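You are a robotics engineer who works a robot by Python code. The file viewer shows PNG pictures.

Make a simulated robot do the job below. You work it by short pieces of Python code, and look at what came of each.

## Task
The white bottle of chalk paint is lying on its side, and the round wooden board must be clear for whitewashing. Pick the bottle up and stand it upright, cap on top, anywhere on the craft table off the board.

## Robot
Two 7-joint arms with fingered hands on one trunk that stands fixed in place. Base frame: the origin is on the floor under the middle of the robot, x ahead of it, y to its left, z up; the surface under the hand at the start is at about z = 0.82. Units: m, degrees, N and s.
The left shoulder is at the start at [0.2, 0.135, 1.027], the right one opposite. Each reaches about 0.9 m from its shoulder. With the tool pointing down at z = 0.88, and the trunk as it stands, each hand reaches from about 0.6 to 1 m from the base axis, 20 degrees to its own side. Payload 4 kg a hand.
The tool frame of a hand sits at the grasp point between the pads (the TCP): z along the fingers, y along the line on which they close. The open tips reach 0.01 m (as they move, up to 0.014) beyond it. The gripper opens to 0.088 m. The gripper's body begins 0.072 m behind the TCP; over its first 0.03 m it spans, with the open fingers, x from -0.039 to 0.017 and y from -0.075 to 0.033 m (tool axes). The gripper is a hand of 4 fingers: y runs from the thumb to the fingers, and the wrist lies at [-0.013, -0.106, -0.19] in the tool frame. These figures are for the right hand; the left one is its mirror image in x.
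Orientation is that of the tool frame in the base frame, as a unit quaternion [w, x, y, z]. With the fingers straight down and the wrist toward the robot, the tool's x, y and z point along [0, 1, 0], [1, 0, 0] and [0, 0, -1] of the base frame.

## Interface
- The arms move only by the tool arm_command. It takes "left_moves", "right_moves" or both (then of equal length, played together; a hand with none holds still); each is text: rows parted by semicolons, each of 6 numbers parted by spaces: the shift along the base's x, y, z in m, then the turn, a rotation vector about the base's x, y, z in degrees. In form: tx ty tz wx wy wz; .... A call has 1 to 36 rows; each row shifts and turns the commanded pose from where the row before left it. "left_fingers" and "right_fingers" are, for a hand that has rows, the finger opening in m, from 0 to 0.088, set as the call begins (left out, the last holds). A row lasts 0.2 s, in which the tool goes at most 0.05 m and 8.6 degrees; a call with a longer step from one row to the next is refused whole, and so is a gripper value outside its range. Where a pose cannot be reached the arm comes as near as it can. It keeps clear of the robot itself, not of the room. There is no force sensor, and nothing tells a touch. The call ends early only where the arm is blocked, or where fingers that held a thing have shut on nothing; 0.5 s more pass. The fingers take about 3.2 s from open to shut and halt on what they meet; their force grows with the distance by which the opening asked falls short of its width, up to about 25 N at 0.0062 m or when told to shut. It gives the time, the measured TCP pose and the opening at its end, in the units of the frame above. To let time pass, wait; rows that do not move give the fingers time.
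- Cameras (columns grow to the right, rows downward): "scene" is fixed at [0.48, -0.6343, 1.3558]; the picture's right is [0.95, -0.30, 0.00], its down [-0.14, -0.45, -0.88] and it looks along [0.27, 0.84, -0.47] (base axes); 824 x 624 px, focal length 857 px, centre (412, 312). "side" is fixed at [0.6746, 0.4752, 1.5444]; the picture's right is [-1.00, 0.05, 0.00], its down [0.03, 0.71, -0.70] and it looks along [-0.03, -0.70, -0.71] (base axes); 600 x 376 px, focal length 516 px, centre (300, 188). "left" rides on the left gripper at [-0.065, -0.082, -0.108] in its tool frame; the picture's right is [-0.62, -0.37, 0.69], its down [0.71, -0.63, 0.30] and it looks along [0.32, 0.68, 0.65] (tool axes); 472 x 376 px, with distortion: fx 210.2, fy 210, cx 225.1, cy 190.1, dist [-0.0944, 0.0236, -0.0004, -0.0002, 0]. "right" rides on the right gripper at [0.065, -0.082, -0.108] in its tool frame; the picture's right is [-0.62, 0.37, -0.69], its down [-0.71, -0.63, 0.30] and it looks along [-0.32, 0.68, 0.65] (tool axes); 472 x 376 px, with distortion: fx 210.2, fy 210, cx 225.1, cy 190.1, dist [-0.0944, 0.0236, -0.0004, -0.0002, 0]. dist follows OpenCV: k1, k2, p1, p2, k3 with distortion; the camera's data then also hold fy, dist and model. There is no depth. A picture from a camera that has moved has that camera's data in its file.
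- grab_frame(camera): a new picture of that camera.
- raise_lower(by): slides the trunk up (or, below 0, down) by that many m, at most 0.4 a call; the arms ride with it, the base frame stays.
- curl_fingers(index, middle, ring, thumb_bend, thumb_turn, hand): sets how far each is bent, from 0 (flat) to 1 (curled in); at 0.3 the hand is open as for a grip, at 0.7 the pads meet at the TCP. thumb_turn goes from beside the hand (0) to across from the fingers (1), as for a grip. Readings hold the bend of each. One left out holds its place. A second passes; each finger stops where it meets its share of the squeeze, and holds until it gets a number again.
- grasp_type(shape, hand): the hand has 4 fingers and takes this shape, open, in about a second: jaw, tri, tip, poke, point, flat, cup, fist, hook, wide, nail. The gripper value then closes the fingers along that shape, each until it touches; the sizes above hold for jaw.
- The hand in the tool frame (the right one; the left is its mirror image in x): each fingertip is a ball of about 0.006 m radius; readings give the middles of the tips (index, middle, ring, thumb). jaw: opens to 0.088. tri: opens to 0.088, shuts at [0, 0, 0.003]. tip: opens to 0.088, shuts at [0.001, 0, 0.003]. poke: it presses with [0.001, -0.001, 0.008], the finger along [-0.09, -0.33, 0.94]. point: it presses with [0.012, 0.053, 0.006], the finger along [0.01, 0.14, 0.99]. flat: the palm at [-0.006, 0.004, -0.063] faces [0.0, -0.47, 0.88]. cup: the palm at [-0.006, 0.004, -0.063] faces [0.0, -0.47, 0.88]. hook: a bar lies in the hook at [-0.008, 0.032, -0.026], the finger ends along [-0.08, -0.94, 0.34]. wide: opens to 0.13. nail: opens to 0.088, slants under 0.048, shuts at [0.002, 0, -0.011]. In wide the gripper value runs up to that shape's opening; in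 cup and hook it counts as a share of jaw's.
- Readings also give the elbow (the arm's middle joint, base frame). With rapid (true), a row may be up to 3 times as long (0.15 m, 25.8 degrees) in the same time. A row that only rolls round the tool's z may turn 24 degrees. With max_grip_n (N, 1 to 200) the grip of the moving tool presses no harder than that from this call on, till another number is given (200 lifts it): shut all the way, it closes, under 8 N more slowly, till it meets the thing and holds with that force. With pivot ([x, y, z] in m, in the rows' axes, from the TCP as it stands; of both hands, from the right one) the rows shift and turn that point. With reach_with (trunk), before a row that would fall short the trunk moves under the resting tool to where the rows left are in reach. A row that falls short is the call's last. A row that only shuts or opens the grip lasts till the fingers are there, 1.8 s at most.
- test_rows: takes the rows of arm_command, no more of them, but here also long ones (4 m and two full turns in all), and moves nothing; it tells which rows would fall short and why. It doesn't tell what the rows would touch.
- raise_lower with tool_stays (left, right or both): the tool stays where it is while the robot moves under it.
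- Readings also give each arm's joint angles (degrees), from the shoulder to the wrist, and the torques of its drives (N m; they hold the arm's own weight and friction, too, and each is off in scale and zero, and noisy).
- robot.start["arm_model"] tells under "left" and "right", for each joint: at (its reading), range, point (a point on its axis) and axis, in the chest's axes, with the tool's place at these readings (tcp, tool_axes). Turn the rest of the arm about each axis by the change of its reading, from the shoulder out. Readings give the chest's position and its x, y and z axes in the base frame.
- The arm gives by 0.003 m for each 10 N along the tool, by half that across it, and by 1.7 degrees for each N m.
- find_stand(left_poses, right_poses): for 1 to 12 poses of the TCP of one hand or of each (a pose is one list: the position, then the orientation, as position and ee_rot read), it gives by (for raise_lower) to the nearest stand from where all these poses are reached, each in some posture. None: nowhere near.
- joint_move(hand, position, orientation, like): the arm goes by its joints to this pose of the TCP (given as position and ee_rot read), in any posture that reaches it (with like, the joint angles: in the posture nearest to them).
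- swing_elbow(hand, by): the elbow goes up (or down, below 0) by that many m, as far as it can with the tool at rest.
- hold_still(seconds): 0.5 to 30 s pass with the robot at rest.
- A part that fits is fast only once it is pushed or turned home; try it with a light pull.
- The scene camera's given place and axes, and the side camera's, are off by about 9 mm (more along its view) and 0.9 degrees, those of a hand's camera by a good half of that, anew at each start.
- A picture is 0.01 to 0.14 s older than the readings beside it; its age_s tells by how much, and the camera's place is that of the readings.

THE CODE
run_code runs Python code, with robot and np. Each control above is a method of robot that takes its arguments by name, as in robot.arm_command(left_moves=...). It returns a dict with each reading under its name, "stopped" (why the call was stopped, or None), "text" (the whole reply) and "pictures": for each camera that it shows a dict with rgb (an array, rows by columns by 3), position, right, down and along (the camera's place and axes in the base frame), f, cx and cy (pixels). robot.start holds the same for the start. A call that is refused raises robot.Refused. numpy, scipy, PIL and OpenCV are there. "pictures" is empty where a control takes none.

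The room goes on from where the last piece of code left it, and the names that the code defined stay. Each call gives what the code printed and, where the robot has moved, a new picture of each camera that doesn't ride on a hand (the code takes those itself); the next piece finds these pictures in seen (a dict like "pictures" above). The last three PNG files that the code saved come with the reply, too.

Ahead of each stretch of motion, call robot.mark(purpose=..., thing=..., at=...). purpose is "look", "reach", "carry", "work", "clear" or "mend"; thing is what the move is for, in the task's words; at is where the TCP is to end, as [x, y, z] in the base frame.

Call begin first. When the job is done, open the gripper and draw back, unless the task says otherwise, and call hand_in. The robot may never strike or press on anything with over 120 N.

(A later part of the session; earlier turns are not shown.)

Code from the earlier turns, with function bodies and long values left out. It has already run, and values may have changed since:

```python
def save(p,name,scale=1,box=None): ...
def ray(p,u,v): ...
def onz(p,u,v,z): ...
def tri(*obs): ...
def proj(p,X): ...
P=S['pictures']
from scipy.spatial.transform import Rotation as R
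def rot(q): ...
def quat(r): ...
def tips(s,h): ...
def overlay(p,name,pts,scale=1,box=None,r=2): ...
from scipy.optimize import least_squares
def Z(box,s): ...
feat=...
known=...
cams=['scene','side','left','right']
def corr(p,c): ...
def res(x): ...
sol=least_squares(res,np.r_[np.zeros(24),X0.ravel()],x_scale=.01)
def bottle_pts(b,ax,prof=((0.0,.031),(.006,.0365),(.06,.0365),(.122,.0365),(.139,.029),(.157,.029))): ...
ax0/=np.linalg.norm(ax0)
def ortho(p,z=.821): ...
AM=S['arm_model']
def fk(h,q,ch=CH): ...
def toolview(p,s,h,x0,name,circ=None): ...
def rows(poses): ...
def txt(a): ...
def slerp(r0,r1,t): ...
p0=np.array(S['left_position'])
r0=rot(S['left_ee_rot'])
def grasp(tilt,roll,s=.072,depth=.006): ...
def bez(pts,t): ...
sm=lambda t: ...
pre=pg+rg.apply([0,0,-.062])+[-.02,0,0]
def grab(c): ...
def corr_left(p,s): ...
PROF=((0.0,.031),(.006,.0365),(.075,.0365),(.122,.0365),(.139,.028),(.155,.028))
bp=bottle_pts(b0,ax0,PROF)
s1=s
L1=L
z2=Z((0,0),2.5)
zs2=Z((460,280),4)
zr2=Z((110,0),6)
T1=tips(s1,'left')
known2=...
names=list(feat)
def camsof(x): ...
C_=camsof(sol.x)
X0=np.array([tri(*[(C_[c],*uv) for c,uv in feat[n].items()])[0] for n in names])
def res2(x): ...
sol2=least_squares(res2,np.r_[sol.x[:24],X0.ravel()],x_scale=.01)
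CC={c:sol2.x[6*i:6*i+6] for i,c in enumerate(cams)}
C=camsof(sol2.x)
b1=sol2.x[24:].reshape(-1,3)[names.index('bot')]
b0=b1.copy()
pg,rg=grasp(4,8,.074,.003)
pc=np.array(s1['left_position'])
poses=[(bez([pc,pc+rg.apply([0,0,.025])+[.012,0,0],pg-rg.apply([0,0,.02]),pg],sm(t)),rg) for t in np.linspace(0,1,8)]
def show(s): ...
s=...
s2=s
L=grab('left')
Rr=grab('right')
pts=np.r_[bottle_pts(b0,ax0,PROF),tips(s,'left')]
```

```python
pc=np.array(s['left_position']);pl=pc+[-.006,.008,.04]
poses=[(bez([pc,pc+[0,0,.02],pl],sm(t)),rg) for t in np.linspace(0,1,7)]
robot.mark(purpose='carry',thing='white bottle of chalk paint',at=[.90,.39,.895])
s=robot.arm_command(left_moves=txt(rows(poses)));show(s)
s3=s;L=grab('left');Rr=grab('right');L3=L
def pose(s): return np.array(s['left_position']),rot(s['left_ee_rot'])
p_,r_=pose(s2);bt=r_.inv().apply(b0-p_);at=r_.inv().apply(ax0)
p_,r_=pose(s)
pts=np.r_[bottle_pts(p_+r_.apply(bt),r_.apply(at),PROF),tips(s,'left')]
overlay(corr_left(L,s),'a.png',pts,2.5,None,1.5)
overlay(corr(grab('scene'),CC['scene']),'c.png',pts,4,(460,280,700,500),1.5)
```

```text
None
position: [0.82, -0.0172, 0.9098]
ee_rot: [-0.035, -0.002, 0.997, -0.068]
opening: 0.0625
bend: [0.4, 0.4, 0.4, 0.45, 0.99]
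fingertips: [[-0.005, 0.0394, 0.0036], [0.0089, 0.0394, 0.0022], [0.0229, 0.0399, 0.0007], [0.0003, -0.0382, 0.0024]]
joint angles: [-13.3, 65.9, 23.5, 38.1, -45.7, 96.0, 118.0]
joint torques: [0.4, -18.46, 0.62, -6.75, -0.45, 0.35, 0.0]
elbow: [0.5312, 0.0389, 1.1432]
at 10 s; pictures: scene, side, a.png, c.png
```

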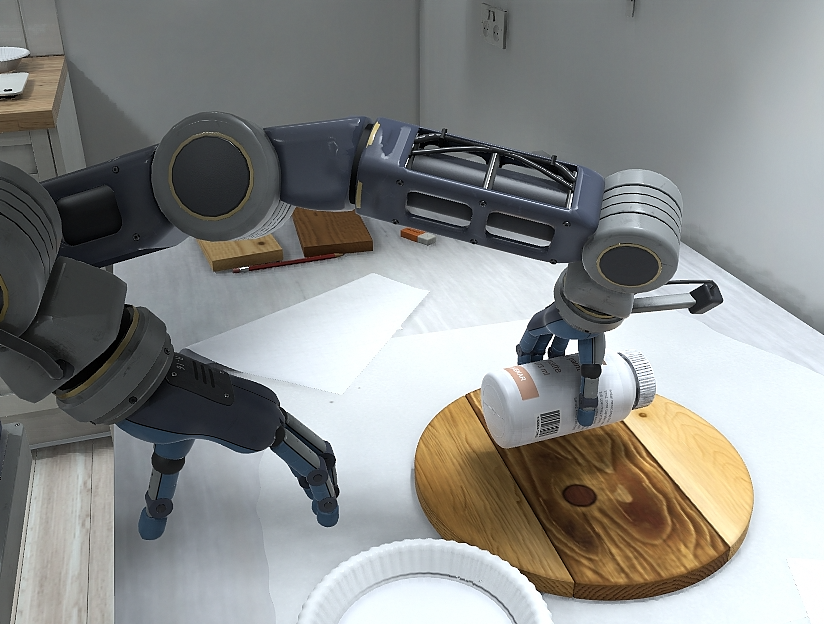

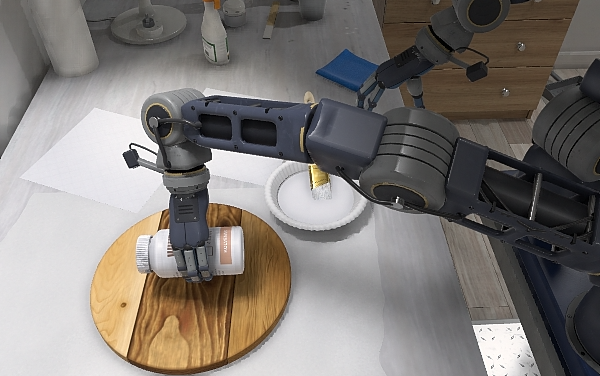

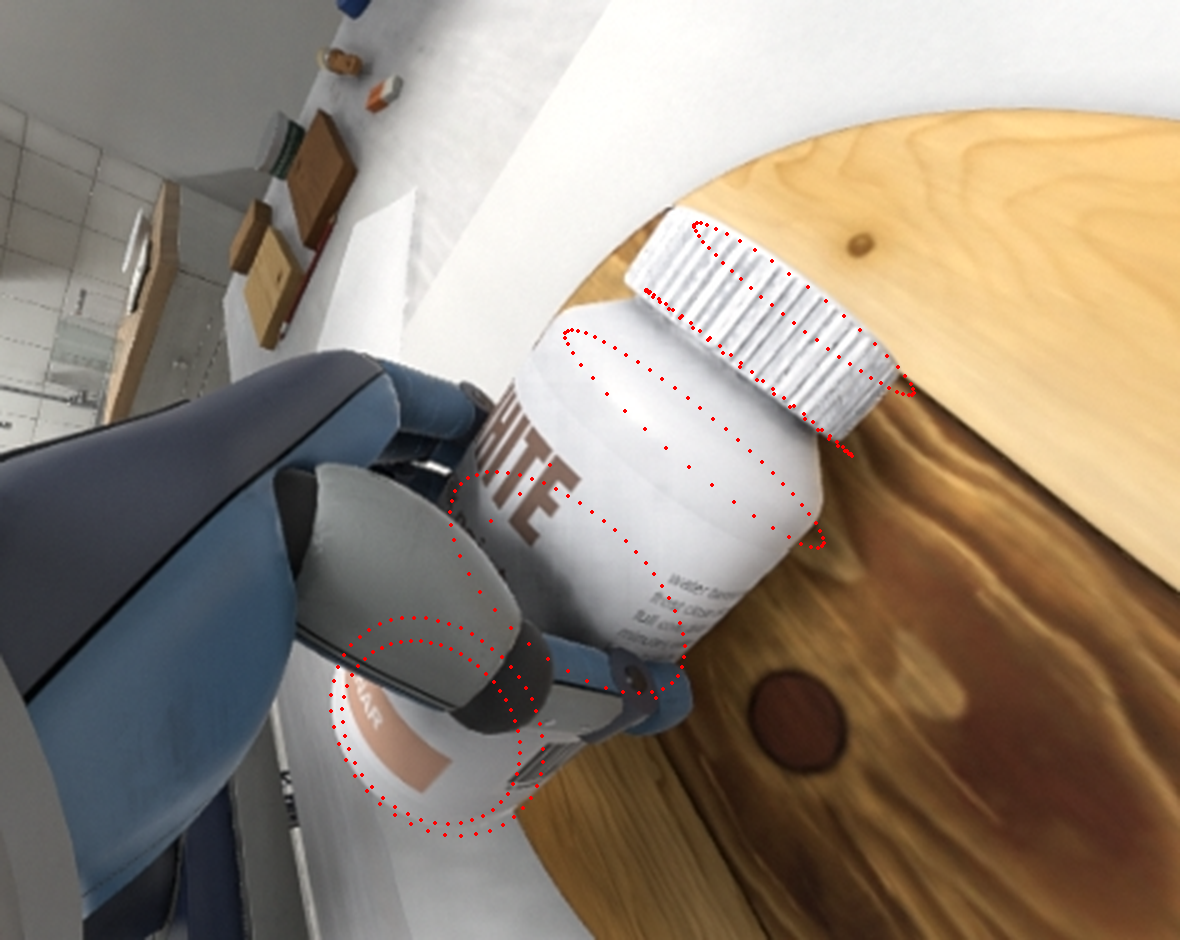

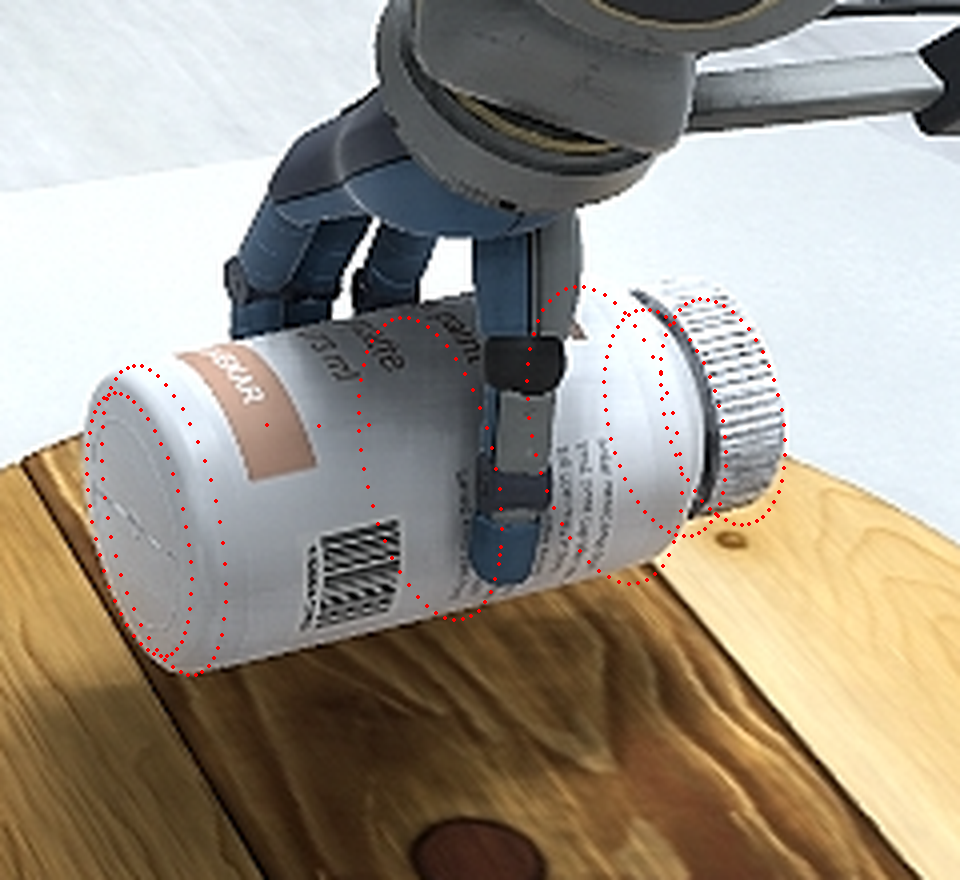

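```python
def ik(p,r,q0,h='left'):
    q0=np.array(q0,float);rng=np.array(AM[h]['range'])
    def f(q):
        pp,rr,_,_=fk(h,q);return np.r_[(pp-p)/.001,np.degrees((rr*r.inv()).as_rotvec())/.2,(q-q0)*.03]
    return least_squares(f,np.clip(q0,rng[:,0]+.01,rng[:,1]-.01),bounds=(rng[:,0],rng[:,1])).x
pc=np.array(s3['left_position'])
def carry(yaw,ph,N=22):
    rp=R.from_euler('z',yaw,degrees=True)*R.from_euler('y',-90,degrees=True)*R.from_euler('z',-np.arctan2(ax0[1],ax0[0]))*rg
    return [(bez([pc,pc+[-.03,.07,.07],ph+[-.02,-.06,.08],ph],sm(t)),slerp(rg,rp,sm(t))) for t in np.linspace(0,1,N+1)]
for yaw in(-25,-10,0,25,40):
    poses=carry(yaw,np.array([.89,.38,.93]));q=s3['left_joint angles'];print('yaw',yaw)
    for i,(p,r) in enumerate(poses):
        q=ik(p,r,q)
        if i%3==1: print(i,q.round(0),fk('left',q)[2][3].round(2),fk('left',q)[2][5].round(2))
    print(robot.test_rows(left_moves=txt(rows(poses)))['text'])
```

```text
yaw -25
1 [-13.  65.  24.  40. -46.  95. 119.] [0.53 0.04 1.15] [ 0.82 -0.09  1.11]
4 [ -8.  55.  24.  59. -47.  81. 126.] [0.51 0.08 1.21] [ 0.79 -0.07  1.13]
7 [  1.  42.  23.  82. -53.  59. 134.] [0.47 0.12 1.27] [0.74 0.   1.15]
10 [  9.  33.  16.  98. -68.  31. 147.] [0.43 0.16 1.31] [0.69 0.11 1.14]
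13 [-19.  42. -43. 103. -45. -21. 141.] [0.46 0.07 1.28] [0.67 0.23 1.09]
16 [ -7.  54. -44.  98. -30. -48. 133.] [0.51 0.12 1.22] [0.67 0.33 1.02]
19 [  2.  64. -40.  90. -21. -63. 131.] [0.54 0.17 1.16] [0.67 0.38 0.96]
22 [  5.  68. -39.  86. -18. -67. 130.] [0.54 0.19 1.14] [0.67 0.39 0.93]
every row is in reach
left fingertips at the last pose, as now bent (base frame): [[0.914, 0.412, 0.936], [0.913, 0.412, 0.922], [0.911, 0.415, 0.908], [0.871, 0.348, 0.931]]
yaw -10
1 [-13.  65.  24.  40. -46.  95. 119.] [0.53 0.04 1.15] [ 0.82 -0.09  1.11]
4 [ -8.  55.  24.  59. -47.  82. 127.] [0.51 0.07 1.21] [ 0.79 -0.07  1.13]
7 [ -2.  43.  22.  80. -53.  63. 137.] [0.47 0.11 1.27] [ 0.74 -0.01  1.14]
10 [  5.  34.  14.  96. -70.  38. 154.] [0.43 0.14 1.31] [0.7  0.09 1.13]
13 [-33.  52. -60. 103. -47. -18. 160.] [0.47 0.   1.24] [0.67 0.2  1.09]
16 [-25.  68. -67. 101. -19. -42. 152.] [0.52 0.02 1.15] [0.67 0.28 1.02]
19 [-18.  78. -65.  95.  -1. -53. 149.] [0.55 0.06 1.09] [0.67 0.33 0.96]
22 [-15.  81. -64.  92.   6. -56. 148.] [0.56 0.07 1.07] [0.68 0.34 0.93]
every row is in reach
left fingertips at the last pose, as now bent (base frame): [[0.905, 0.417, 0.936], [0.904, 0.417, 0.922], [0.901, 0.419, 0.908], [0.88, 0.344, 0.931]]
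yaw 0
1 [-13.  65.  24.  40. -46.  95. 119.] [0.53 0.04 1.15] [ 0.82 -0.09  1.11]
4 [ -9.  55.  23.  58. -47.  83. 127.] [0.51 0.07 1.2 ] [ 0.79 -0.07  1.13]
7 [ -3.  43.  21.  79. -54.  65. 139.] [0.47 0.11 1.27] [ 0.74 -0.02  1.14]
10 [  2.  35.  13.  95. -70.  43. 157.] [0.44 0.13 1.3 ] [0.7  0.07 1.13]
13 [-37.  54. -63. 102. -50. -11. 169.] [ 0.46 -0.02  1.22] [0.68 0.17 1.09]
16 [-31.  76. -75. 100. -18. -34. 165.] [ 0.52 -0.02  1.11] [0.68 0.25 1.02]
19 [-25.  89. -77.  95.   4. -40. 164.] [0.54 0.01 1.03] [0.68 0.29 0.96]
22 [-24.  93. -78.  93.  13. -41. 163.] [0.54 0.02 1.  ] [0.69 0.3  0.93]
every row is in reach
left fingertips at the last pose, as now bent (base frame): [[0.899, 0.419, 0.936], [0.898, 0.419, 0.922], [0.894, 0.42, 0.908], [0.887, 0.343, 0.931]]
yaw 25
1 [-13.  65.  24.  40. -46.  95. 119.] [0.53 0.04 1.15] [ 0.82 -0.09  1.11]
4 [-10.  57.  22.  56. -47.  86. 128.] [0.51 0.06 1.2 ] [ 0.79 -0.08  1.13]
7 [ -6.  46.  19.  75. -54.  72. 142.] [0.48 0.09 1.25] [ 0.75 -0.04  1.14]
10 [ -3.  39.  11.  89. -68.  56. 162.] [0.45 0.11 1.29] [0.72 0.04 1.12]
13 [-35.  53. -53.  95. -49.  17. 172.] [ 0.46 -0.02  1.23] [0.71 0.12 1.08]
16 [-36.  78. -74.  93. -18.  -1. 172.] [ 0.51 -0.04  1.1 ] [0.72 0.18 1.02]
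19 [-32.  94. -83.  87.   6.  -2. 172.] [ 0.52 -0.03  1.  ] [0.73 0.22 0.96]
22 [-31. 101. -88.  84.  17.  -0. 172.] [ 0.52 -0.01  0.96] [0.74 0.22 0.93]
every row is in reach
left fingertips at the last pose, as now bent (base frame): [[0.882, 0.419, 0.936], [0.881, 0.419, 0.922], [0.877, 0.418, 0.908], [0.903, 0.345, 0.931]]
yaw 40
1 [-13.  66.  23.  39. -46.  95. 119.] [0.53 0.04 1.15] [ 0.82 -0.09  1.11]
4 [-11.  57.  22.  54. -48.  87. 129.] [0.51 0.06 1.19] [ 0.79 -0.08  1.13]
7 [ -8.  48.  17.  71. -54.  76. 143.] [0.49 0.08 1.25] [ 0.76 -0.05  1.13]
10 [ -6.  42.  10.  84. -66.  64. 162.] [0.47 0.1  1.27] [0.74 0.02 1.12]
13 [-32.  53. -45.  88. -47.  34. 172.] [ 0.47 -0.01  1.22] [0.74 0.09 1.08]
16 [-35.  78. -72.  83. -16.  20. 172.] [ 0.51 -0.04  1.09] [0.76 0.15 1.01]
19 [-31.  96. -86.  76.  10.  22. 172.] [ 0.53 -0.02  0.99] [0.78 0.18 0.96]
22 [-29. 104. -94.  72.  21.  27. 172.] [ 0.53 -0.    0.94] [0.78 0.19 0.93]
every row is in reach
left fingertips at the last pose, as now bent (base frame): [[0.872, 0.416, 0.936], [0.871, 0.415, 0.922], [0.868, 0.414, 0.908], [0.912, 0.349, 0.931]]
at 10 s; pictures: scene, side
```

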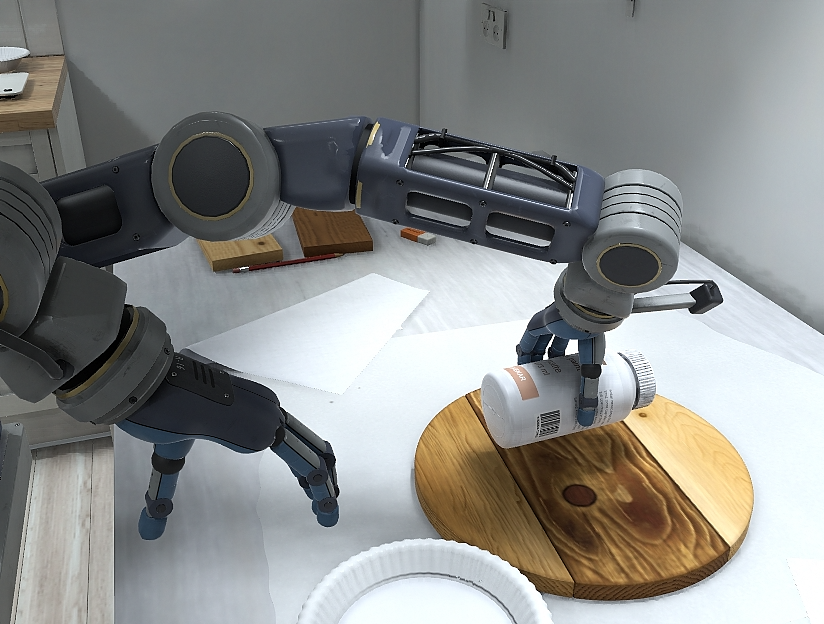

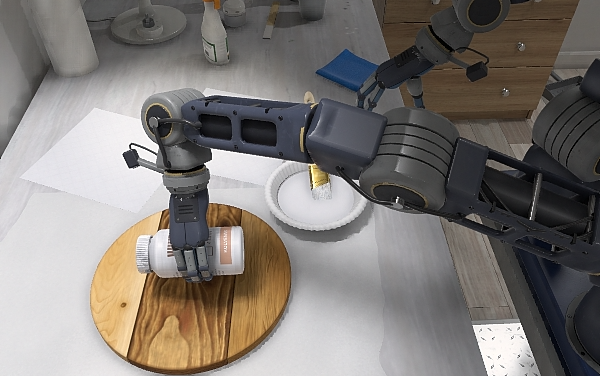

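```python
qs=ik(pc,rg,s3['left_joint angles'])
at0=rg.inv().apply(ax0)
def final(ph):
    def f(q):
        pp,rr,_,_=fk('left',q);return np.r_[(pp-ph)/.0005,(rr.apply(at0)-[0,0,1])/.002,(q-qs)*.03]
    return least_squares(f,[20,60,10,85,-40,-55,110]).x
for ph in([.89,.37,.93],[.94,.36,.93]):
    qf=final(np.array(ph));print(qf.round(0),fk('left',qf)[1].as_matrix().T)
    poses=[fk('left',qs+(qf-qs)*sm(t))[:2] for t in np.linspace(0,1,25)]
    q=qs
    for i,(p,r) in enumerate(poses):
        q=ik(p,r,q);bpn=bottle_pts(p+r.apply(bt),r.apply(at),PROF)
        if i%2==0: print(i,q.round(0),p.round(3),'wrist',fk('left',q)[2][5].round(2),'low',bpn[:,2].min().round(3))
    a=rows(poses);print(np.linalg.norm(a[:,:3],axis=1).max(),np.linalg.norm(a[:,3:],axis=1).max())
```

```text
[ 61.  77.  53.  77. -76. -29.  96.] [[-0.0473  0.0513 -0.9976]
 [ 0.7353  0.6777 -0.    ]
 [ 0.676  -0.7336 -0.0698]]
0 [-13.  66.  24.  38. -46.  96. 118.] [ 0.82  -0.017  0.91 ] wrist [ 0.82 -0.1   1.11] low 0.876
2 [-12.  66.  24.  39. -46.  93. 117.] [ 0.828 -0.008  0.903] wrist [ 0.83 -0.08  1.11] low 0.868
4 [ -8.  67.  24.  41. -46.  86. 116.] [0.85  0.018 0.885] wrist [ 0.84 -0.05  1.09] low 0.847
6 [ -3.  68.  25.  44. -47.  75. 114.] [0.879 0.057 0.86 ] wrist [0.85 0.01 1.07] low 0.817
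8 [  4.  68.  26.  48. -49.  62. 111.] [0.908 0.103 0.836] wrist [0.85 0.07 1.04] low 0.785
10 [ 12.  69.  28.  53. -50.  47. 107.] [0.932 0.152 0.817] wrist [0.84 0.14 1.02] low 0.759
12 [ 21.  70.  31.  57. -51.  30. 103.] [0.948 0.2   0.81 ] wrist [0.83 0.22 0.99] low 0.744
14 [ 30.  71.  35.  62. -53.  15.  98.] [0.953 0.244 0.818] wrist [0.8  0.28 0.97] low 0.745
16 [ 41.  74.  43.  67. -57.   2.  92.] [0.948 0.284 0.84 ] wrist [0.77 0.34 0.95] low 0.761
18 [ 51.  78.  54.  71. -65.  -6.  88.] [0.933 0.318 0.869] wrist [0.74 0.38 0.94] low 0.789
20 [ 59.  82.  61.  74. -77. -12.  91.] [0.914 0.345 0.899] wrist [0.71 0.41 0.94] low 0.821
22 [ 63.  83.  63.  76. -81. -19.  93.] [0.897 0.363 0.922] wrist [0.69 0.43 0.93] low 0.845
24 [ 64.  83.  63.  77. -82. -21.  93.] [0.89 0.37 0.93] wrist [0.68 0.44 0.93] low 0.855
0.030197789132844315 6.436893540032357
[ 51.  77.  47.  67. -70. -29.  99.] [[-0.0495  0.0492 -0.9976]
 [ 0.7048  0.7094 -0.    ]
 [ 0.7077 -0.703  -0.0698]]
0 [-13.  66.  24.  38. -46.  96. 118.] [ 0.82  -0.017  0.91 ] wrist [ 0.82 -0.1   1.11] low 0.876
2 [-12.  66.  24.  38. -46.  93. 118.] [ 0.829 -0.009  0.904] wrist [ 0.83 -0.08  1.11] low 0.869
4 [ -9.  67.  24.  40. -46.  86. 116.] [0.852 0.012 0.888] wrist [ 0.83 -0.05  1.09] low 0.849
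6 [ -4.  68.  25.  42. -47.  76. 114.] [0.883 0.045 0.867] wrist [ 0.85 -0.01  1.08] low 0.822
8 [  2.  69.  26.  45. -49.  62. 112.] [0.918 0.085 0.847] wrist [0.85 0.05 1.05] low 0.795
10 [  9.  70.  28.  49. -50.  47. 109.] [0.949 0.13  0.833] wrist [0.85 0.12 1.03] low 0.772
12 [ 17.  71.  30.  52. -51.  31. 106.] [0.972 0.176 0.829] wrist [0.84 0.19 1.  ] low 0.761
14 [ 25.  72.  33.  56. -53.  16. 102.] [0.984 0.222 0.838] wrist [0.82 0.25 0.98] low 0.763
16 [ 34.  74.  39.  59. -56.   3.  97.] [0.984 0.264 0.857] wrist [0.8  0.31 0.96] low 0.777
18 [ 42.  77.  48.  62. -63.  -7.  95.] [0.975 0.302 0.881] wrist [0.78 0.36 0.95] low 0.801
20 [ 48.  79.  52.  64. -70. -16.  96.] [0.96  0.333 0.905] wrist [0.75 0.39 0.94] low 0.827
22 [ 52.  80.  53.  66. -73. -23.  96.] [0.946 0.353 0.923] wrist [0.74 0.41 0.93] low 0.847
24 [ 53.  80.  53.  67. -74. -25.  96.] [0.94 0.36 0.93] wrist [0.73 0.42 0.93] low 0.855
0.02865981566207924 6.1914443953506995
at 10 s; pictures: none, as the robot has not moved
```

```python
def carry(yaw,ph,N=24,lead=1.0):
    rp=R.from_euler('y',-90,degrees=True)*R.from_euler('z',-np.arctan2(ax0[1],ax0[0]))*rg
    out=[]
    for t in np.linspace(0,1,N+1):
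        u=sm(t)
        out.append((bez([pc,pc+[.01,.08,.05],ph+[0,-.07,.05],ph],u),R.from_euler('z',yaw*(1-(1-u)**lead),degrees=True)*slerp(rg,rp,u)))
    return out
for ph in([.91,.37,.93],):
  for yaw in(-30,-38,-45):
    for lead in(1,1.4,1.8):
        poses=carry(yaw,np.array(ph),lead=lead);q=qs;Q=[]
        for p,r in poses: q=ik(p,r,q);Q.append(q)
        Q=np.array(Q);low=min(bottle_pts(p+r.apply(bt),r.apply(at),PROF)[:,2].min() for p,r in poses)
        print(yaw,lead,np.abs(np.diff(Q,axis=0)).max(0).round(0),np.abs(np.diff(Q,axis=0)).sum().round(),q.round(0),fk('left',q)[2][[3,5]].round(2).ravel(),round(low,3))
```

```text
-30 1 [23. 11. 27.  6. 24.  9. 14.] 671.0 [  66.  108.   98.   79. -164.   13.  142.] [0.37 0.43 0.92 0.69 0.4  0.93] 0.855
-30 1.4 [21.  9. 24.  7. 23. 10. 15.] 663.0 [  66.  108.   98.   79. -164.   13.  142.] [0.37 0.43 0.92 0.69 0.4  0.93] 0.855
-30 1.8 [19.  9. 22.  7. 22. 10. 16.] 657.0 [  66.  108.   98.   79. -164.   13.  142.] [0.37 0.43 0.92 0.69 0.4  0.93] 0.855
-38 1 [21.  9. 24.  6. 23. 10. 15.] 654.0 [  65.  101.   89.   73. -164.   -1.  151.] [0.38 0.44 0.96 0.7  0.43 0.93] 0.855
-38 1.4 [18.  8. 20.  7. 22. 10. 17.] 642.0 [  65.  101.   89.   73. -164.   -1.  151.] [0.38 0.44 0.96 0.7  0.43 0.93] 0.855
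-38 1.8 [16.  8. 16.  7. 23. 11. 18.] 636.0 [  65.  101.   89.   73. -164.   -1.  151.] [0.38 0.44 0.96 0.7  0.43 0.93] 0.855
-45 1 [19.  8. 21.  7. 23. 10. 16.] 647.0 [  63.   97.   84.   65. -164.  -14.  156.] [0.39 0.44 0.98 0.71 0.46 0.93] 0.855
-45 1.4 [16.  8. 16.  7. 23. 11. 18.] 635.0 [  63.   97.   84.   65. -164.  -14.  156.] [0.39 0.44 0.98 0.71 0.46 0.93] 0.855
-45 1.8 [15.  8. 17.  7. 24. 12. 18.] 612.0 [  63.   96.   82.   65. -156.  -15.  150.] [0.39 0.44 0.99 0.71 0.46 0.93] 0.855
at 10 s; pictures: none, as the robot has not moved
```

```python
q=AM['left']['at']
for t in np.linspace(0,1,19): q=ik(bez([p0,p0+[.15,-.08,-.02],pre+[-.04,.012,.07],pre],sm(t)),slerp(r0,rg,sm(t)),q)
print('model',q.round(0),'real',s1['left_joint angles'])
ph=np.array([.91,.37,.93]);us=np.linspace(0,1,13)
def f(x):
    qm,qf=x[:7],x[7:];pp,rr,pts,_=fk('left',qf)
    Q=np.array([bez([qs,qm,qf],u) for u in us]);r=list((pp-ph)/.0003)+list((rr.apply(at0)-[0,0,1])/.001)+list(np.diff(Q,axis=0).ravel()*.1)
    for u,q in zip(us[1:-1],Q[1:-1]):
        p,_,_,_=fk('left',q);r.append(max(0,.91+.02*u+.15*u*(1-u)-p[2])/.002)
    r.append(max(0,1.14-pts[3][2])/.005)
    return np.array(r)
qf=np.array([30,65,10,80,-40,-55,110.])
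o=least_squares(f,np.r_[(qs+qf)/2-[0,20,0,0,0,0,0],qf]);qm,qf=o.x[:7],o.x[7:];print(qm.round(),qf.round());print(fk('left',qf)[1].as_matrix().T)
poses=[fk('left',bez([qs,qm,qf],sm(t)))[:2] for t in np.linspace(0,1,25)];q=qs
for i,(p,r) in enumerate(poses):
    q=ik(p,r,q);bpn=bottle_pts(p+r.apply(bt),r.apply(at),PROF)
    if i%2==0: print(i,q.round(0),p.round(3),'el/wr',fk('left',q)[2][[3,5]].round(2).ravel(),'low',bpn[:,2].min().round(3))
a=rows(poses);print(np.linalg.norm(a[:,:3],axis=1).max(),np.linalg.norm(a[:,3:],axis=1).max())
tr=robot.test_rows(left_moves=txt(a));print({k:v for k,v in tr.items() if k!='pictures'})
```

```text
model [-16.  61.  15.  43. -37.  94. 117.] real [-13.4, 61.4, 21.6, 42.6, -43.1, 95.9, 118.4]
[ 15.  51.  24.  50. -51.  26. 110.] [ 44.  67.  24.  76. -53. -45. 101.]
[[-0.0518  0.0468 -0.9976]
 [ 0.6703  0.742  -0.    ]
 [ 0.7402 -0.6687 -0.0698]]
0 [-13.  66.  24.  38. -46.  96. 118.] [ 0.82  -0.017  0.91 ] el/wr [ 0.53  0.04  1.14  0.82 -0.1   1.11] low 0.876
2 [-12.  66.  24.  38. -46.  93. 118.] [ 0.832 -0.01   0.913] el/wr [ 0.53  0.05  1.15  0.82 -0.08  1.12] low 0.876
4 [ -9.  64.  24.  40. -47.  86. 117.] [0.862 0.011 0.922] el/wr [ 0.53  0.07  1.15  0.83 -0.05  1.13] low 0.878
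6 [ -4.  62.  25.  42. -48.  74. 116.] [0.904 0.044 0.936] el/wr [ 0.53  0.1   1.17  0.84 -0.    1.14] low 0.883
8 [  2.  61.  26.  45. -50.  60. 114.] [0.947 0.088 0.954] el/wr [0.53 0.13 1.18 0.84 0.06 1.14] low 0.892
10 [  9.  60.  27.  49. -52.  44. 113.] [0.982 0.139 0.971] el/wr [0.53 0.17 1.18 0.84 0.12 1.14] low 0.902
12 [ 16.  59.  27.  53. -54.  27. 112.] [1.002 0.192 0.982] el/wr [0.52 0.21 1.18 0.83 0.19 1.12] low 0.906
14 [ 23.  60.  26.  58. -57.   9. 112.] [1.005 0.242 0.982] el/wr [0.51 0.25 1.18 0.82 0.26 1.09] low 0.903
16 [ 28.  60.  22.  64. -54.  -9. 110.] [0.992 0.286 0.973] el/wr [0.5  0.28 1.18 0.79 0.32 1.05] low 0.893
18 [ 33.  62.  21.  68. -52. -24. 107.] [0.968 0.322 0.959] el/wr [0.49 0.31 1.17 0.76 0.36 1.01] low 0.88
20 [ 38.  64.  21.  72. -52. -35. 104.] [0.941 0.348 0.944] el/wr [0.48 0.33 1.15 0.73 0.4  0.97] low 0.867
22 [ 41.  66.  22.  75. -52. -43. 103.] [0.919 0.364 0.934] el/wr [0.47 0.35 1.15 0.71 0.41 0.94] low 0.858
24 [ 43.  66.  22.  76. -52. -46. 102.] [0.91 0.37 0.93] el/wr [0.46 0.36 1.14 0.7  0.42 0.93] low 0.855
0.03258716166673127 6.079769519259872
{'stopped': None, 'text': 'every row is in reach\nleft fingertips at the last pose, as now bent (base frame): [[0.939, 0.397, 0.936], [0.938, 0.398, 0.922], [0.936, 0.401, 0.908], [0.886, 0.341, 0.931]]', 'every row is in reach': '', 'left fingertips at the last pose, as now bent (base frame)': [[0.939, 0.397, 0.936], [0.938, 0.398, 0.922], [0.936, 0.401, 0.908], [0.886, 0.341, 0.931]]}
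at 10 s; pictures: scene, side
```

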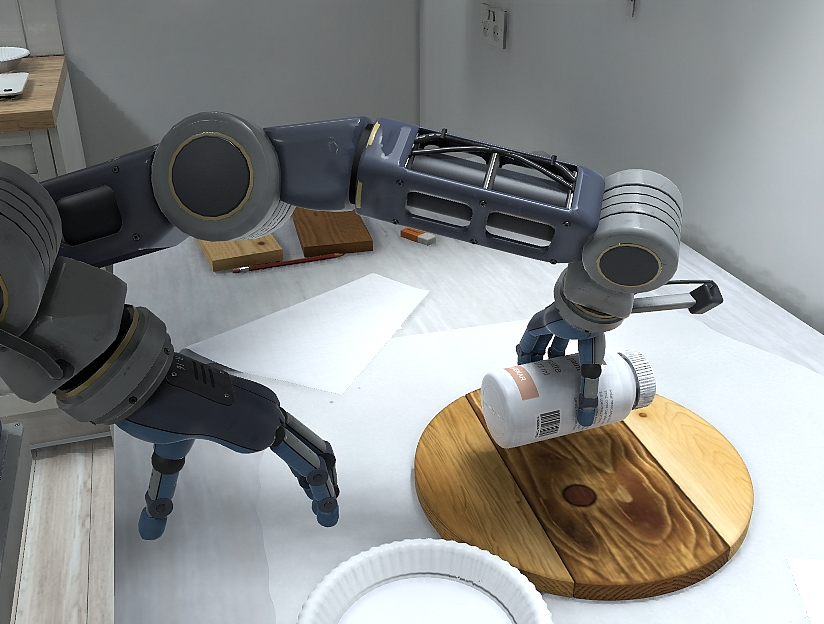

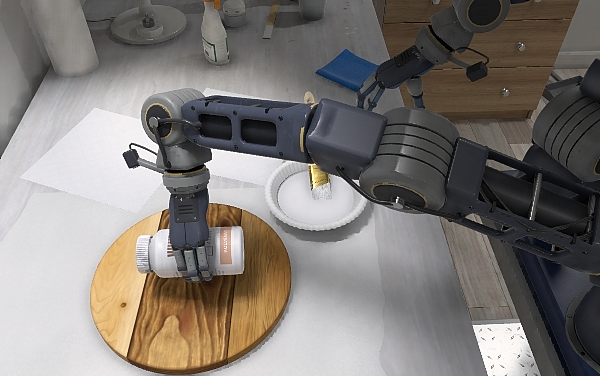

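```python
robot.mark(purpose='carry',thing='white bottle of chalk paint',at=[.91,.37,.895])
s=robot.arm_command(left_moves=txt(a));show(s);cmd=poses[-1];print(cmd[0],quat(cmd[1]))
s4=s;L=grab('left');L4=L;SC4=grab('scene')
p_,r_=pose(s);print(p_+r_.apply(bt),r_.apply(at))
pts=np.r_[bottle_pts(p_+r_.apply(bt),r_.apply(at),PROF),tips(s,'left')]
overlay(corr_left(L,s),'a.png',pts,2.5,None,1.5)
overlay(corr(SC4,CC['scene']),'b.png',pts,6,(400,160,570,320),1.5)
save(SC4,'c.png',6,(400,160,570,320))
```

```text
None
position: [0.9107, 0.3711, 0.9307]
ee_rot: [0.636, 0.262, 0.683, -0.246]
opening: 0.0634
bend: [0.4, 0.4, 0.4, 0.45, 0.99]
fingertips: [[-0.0043, 0.0374, 0.0029], [0.01, 0.0393, 0.0022], [0.0229, 0.0399, 0.0007], [-0.0002, -0.0382, 0.0015]]
joint angles: [40.6, 65.3, 18.4, 76.3, -50.8, -47.3, 104.6]
joint torques: [0.3, -18.34, 2.6, -6.55, 0.33, -1.12, 0.13]
elbow: [0.466, 0.3503, 1.1447]
[0.91 0.37 0.93] [np.float64(0.6364962937902842), np.float64(0.26265153677863107), np.float64(0.6825661880585414), np.float64(-0.24492863682772467)]
[0.9077 0.372  0.8558] [0.0032 0.0051 1.    ]
at 15 s; pictures: scene, side, a.png, b.png, c.png
```

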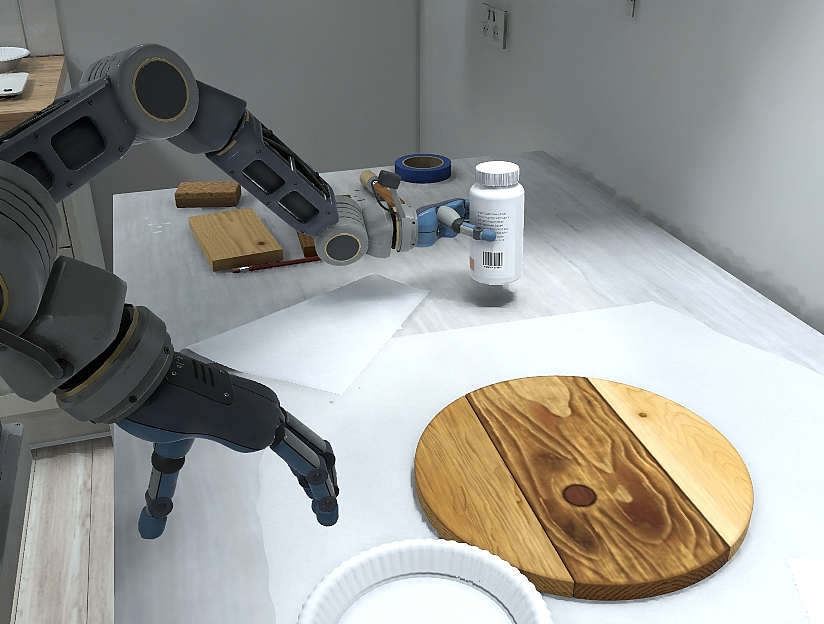

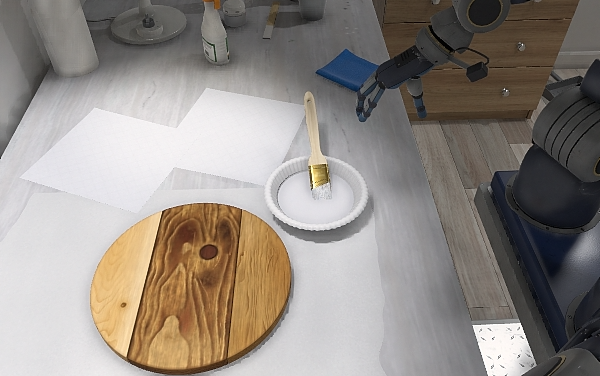

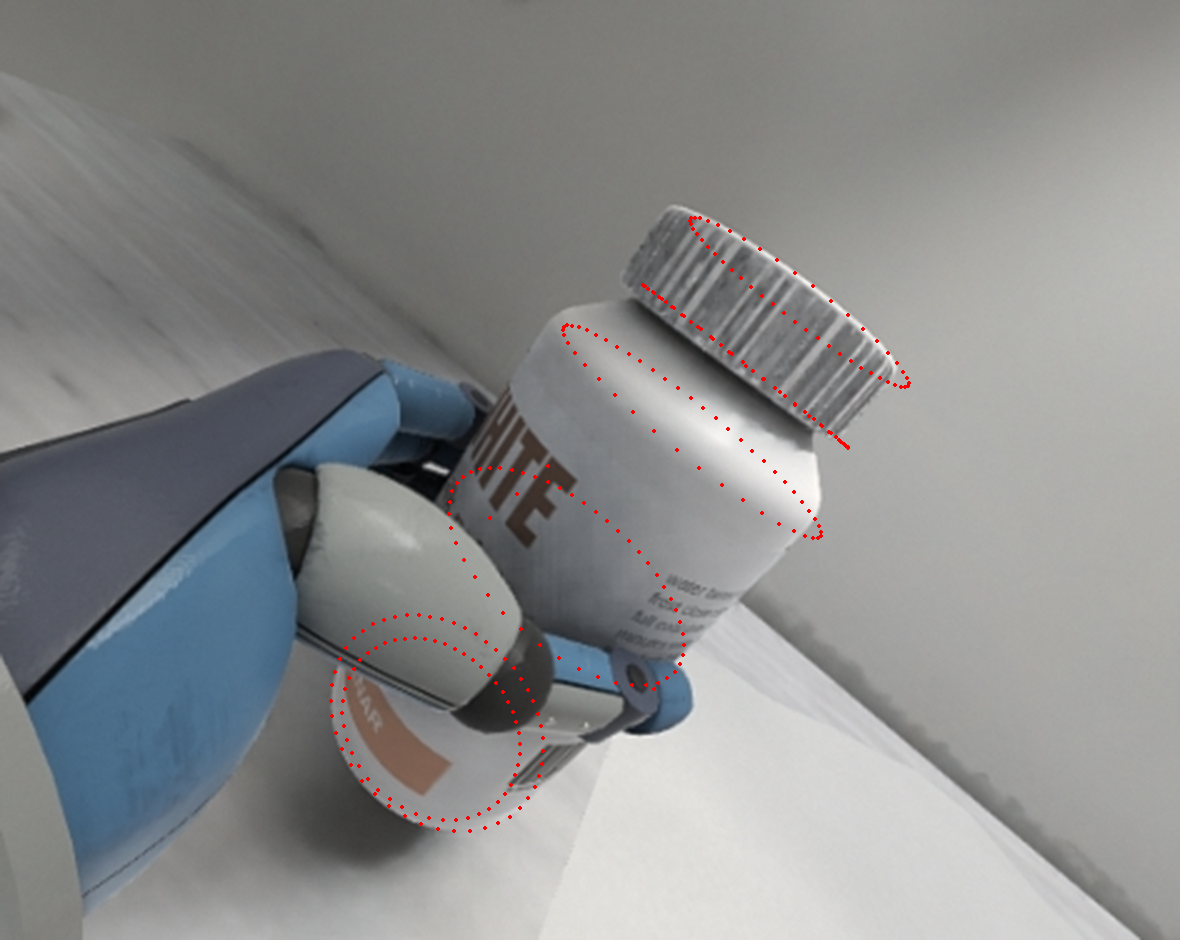

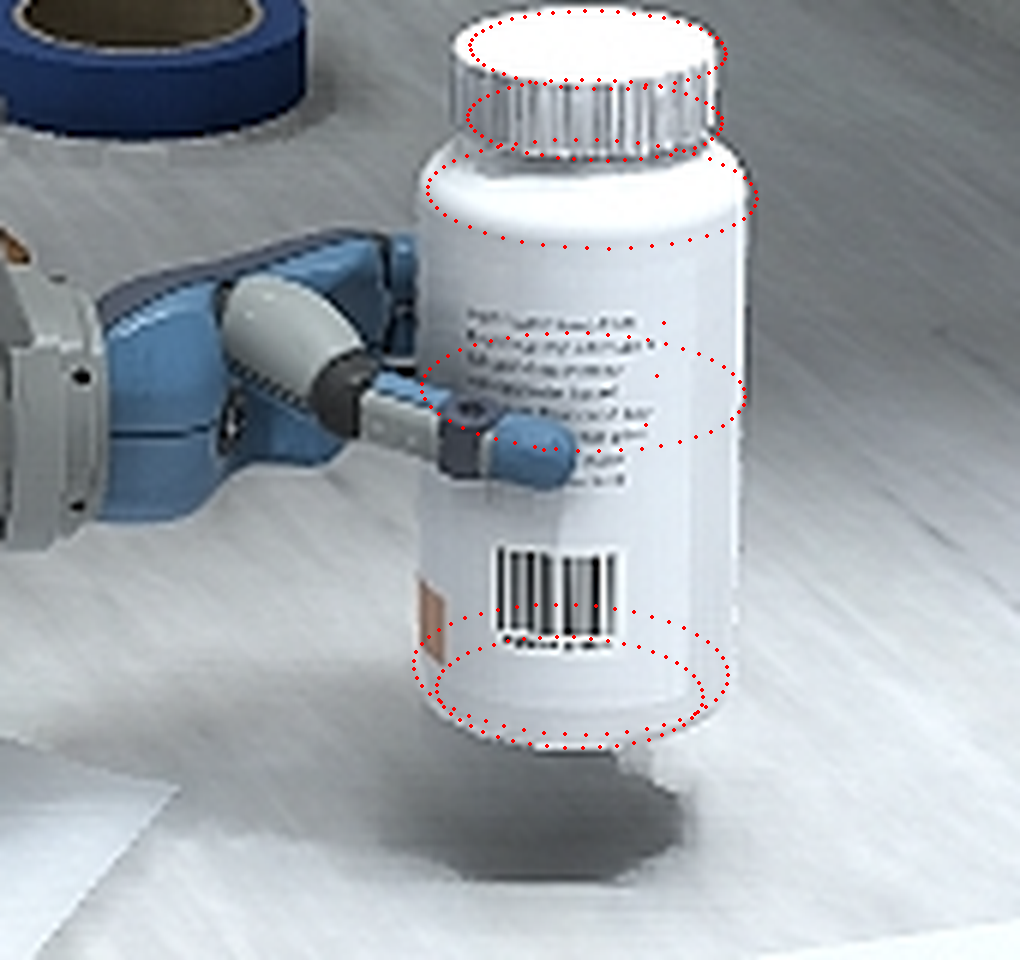

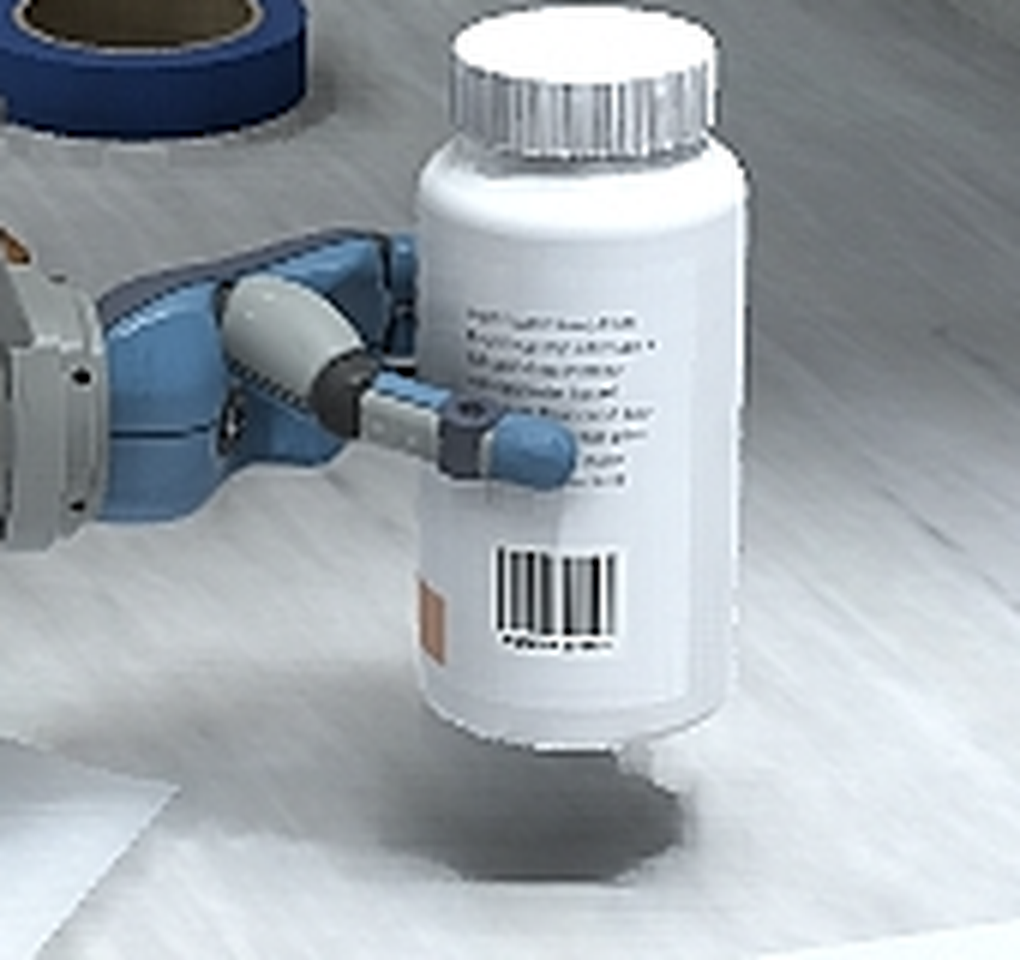

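```python
Cs=corr(SC4,CC['scene']);Cl=corr_left(L4,s4);z6=Z((400,160),6)
body=[(Cs,z6(*uv)) for uv in[(417,200),(417,400),(419,680),(748,200),(743,400),(735,680)]]+[(Cl,z2(*uv)) for uv in[(540,335),(500,397),(450,478),(812,519),(745,597),(690,655)]]
cap=[(Cs,z6(450,80)),(Cs,z6(718,80)),(Cl,z2(644,240)),(Cl,z2(862,402))]
def f(x):
    b=np.array([x[0],x[1],.856]);a=np.array([x[2],x[3],1]);r=[]
    for lst,rad in((body,x[4]),(cap,x[5])):
        for c,uv in lst:
            o,d=ray(c,*uv);n=np.cross(d,a);r.append((abs((o-b)@n)/np.linalg.norm(n)-rad)*1000)
    return r
o=least_squares(f,[.908,.372,0,0,.0365,.029],x_scale=.01);print(o.x,np.degrees(o.x[2:4]),o.fun.round(1))
axm=np.array([o.x[2],o.x[3],1]);axm/=np.linalg.norm(axm);bm=np.array([o.x[0],o.x[1],.8558])
overlay(Cl,'a.png',bottle_pts(bm,axm,PROF),2.5,None,1.5);overlay(Cs,'b.png',bottle_pts(bm,axm,PROF),6,(400,160,570,320),1.5)
```

```text
[ 0.9081  0.369  -0.0055  0.0591  0.0367  0.0289] [-0.315   3.3879] [ 0.1  0.1 -0.3 -0.1  0.  -0.1 -0.5  0.1  0.6 -0.6  0.3  0.4  0.7  0.5
 -0.7 -0.5]
at 15 s; pictures: a.png, b.png
```

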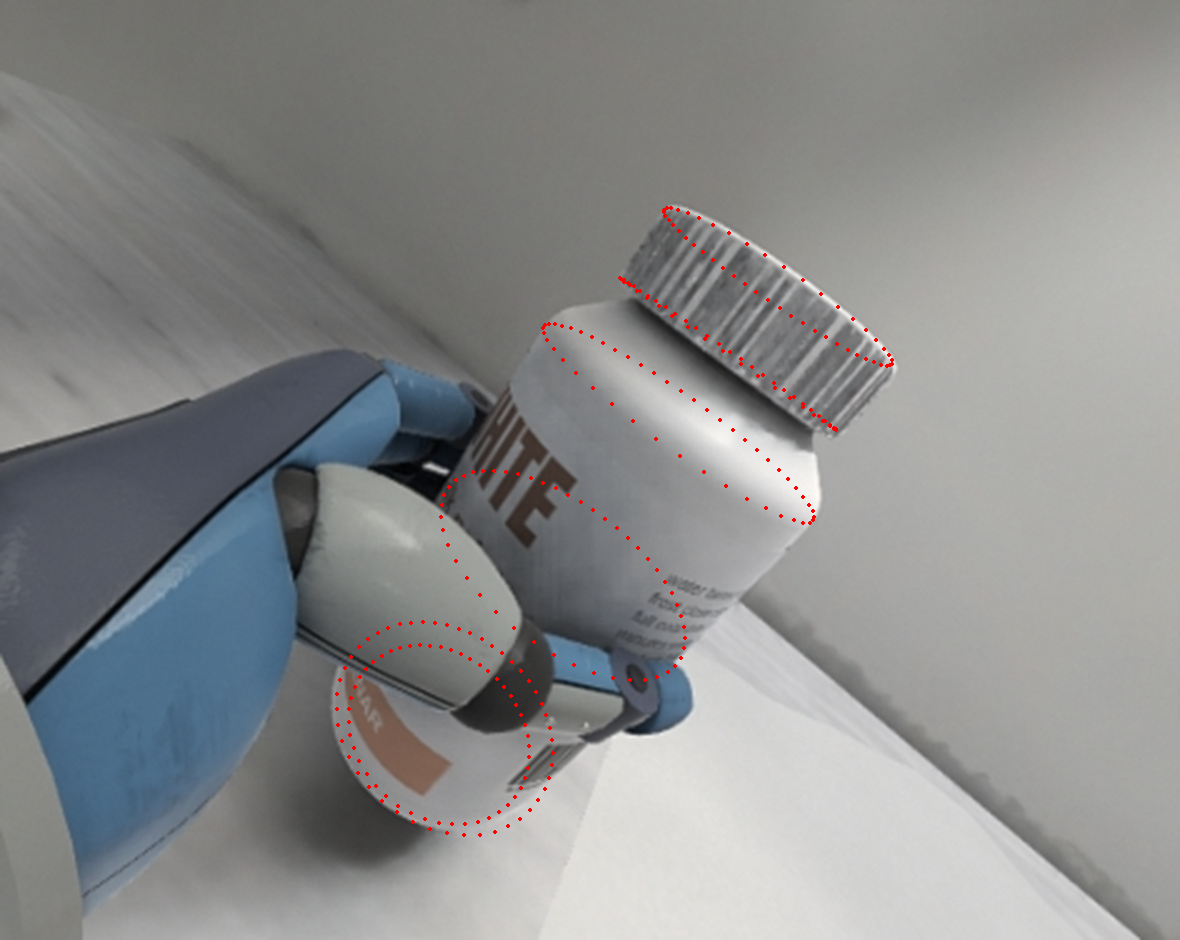

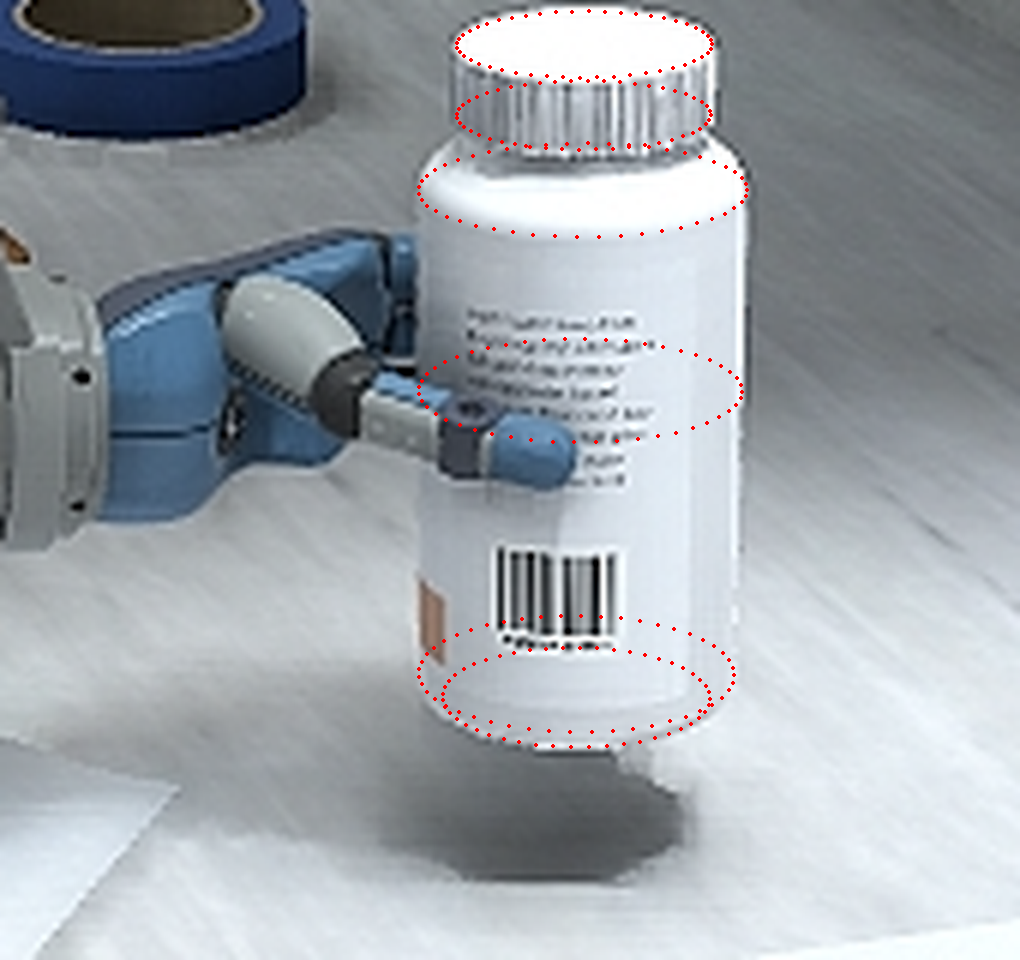

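```python
pc,rc=pose(s4);rt=R.from_rotvec(np.radians([3.0,.4,0]))*rc;pt=pc+[0,0,-.036]
ts=np.linspace(0,1,9)
poses=[(pc+(pt-pc)*u,slerp(rc,rt,min(1,u*1.3))) for u in (0,.1,.32,.57,.76,.87,.93,.97,1)]
robot.mark(purpose='carry',thing='white bottle of chalk paint',at=[float(v) for v in pt])
s=robot.arm_command(left_moves=txt(rows(poses)));show(s);print(pt)
s5=s;L5=grab('left');SC5=grab('scene')
save(L5,'a.png',2.5);save(SC5,'b.png',4,(300,160,570,330))
```

```text
None
position: [0.9085, 0.3709, 0.896]
ee_rot: [0.628, 0.278, 0.691, -0.228]
opening: 0.0633
bend: [0.4, 0.4, 0.4, 0.45, 0.99]
fingertips: [[-0.0051, 0.0378, 0.0039], [0.01, 0.0393, 0.0022], [0.0249, 0.0399, -0.0001], [-0.0002, -0.0382, 0.0015]]
joint angles: [39.9, 68.9, 17.2, 74.7, -50.3, -48.8, 100.6]
joint torques: [0.68, -17.66, 2.27, -6.21, 0.22, -0.94, 0.06]
elbow: [0.4746, 0.3479, 1.1236]
[0.9107 0.3711 0.8947]
at 17 s; pictures: scene, side, a.png, b.png
```

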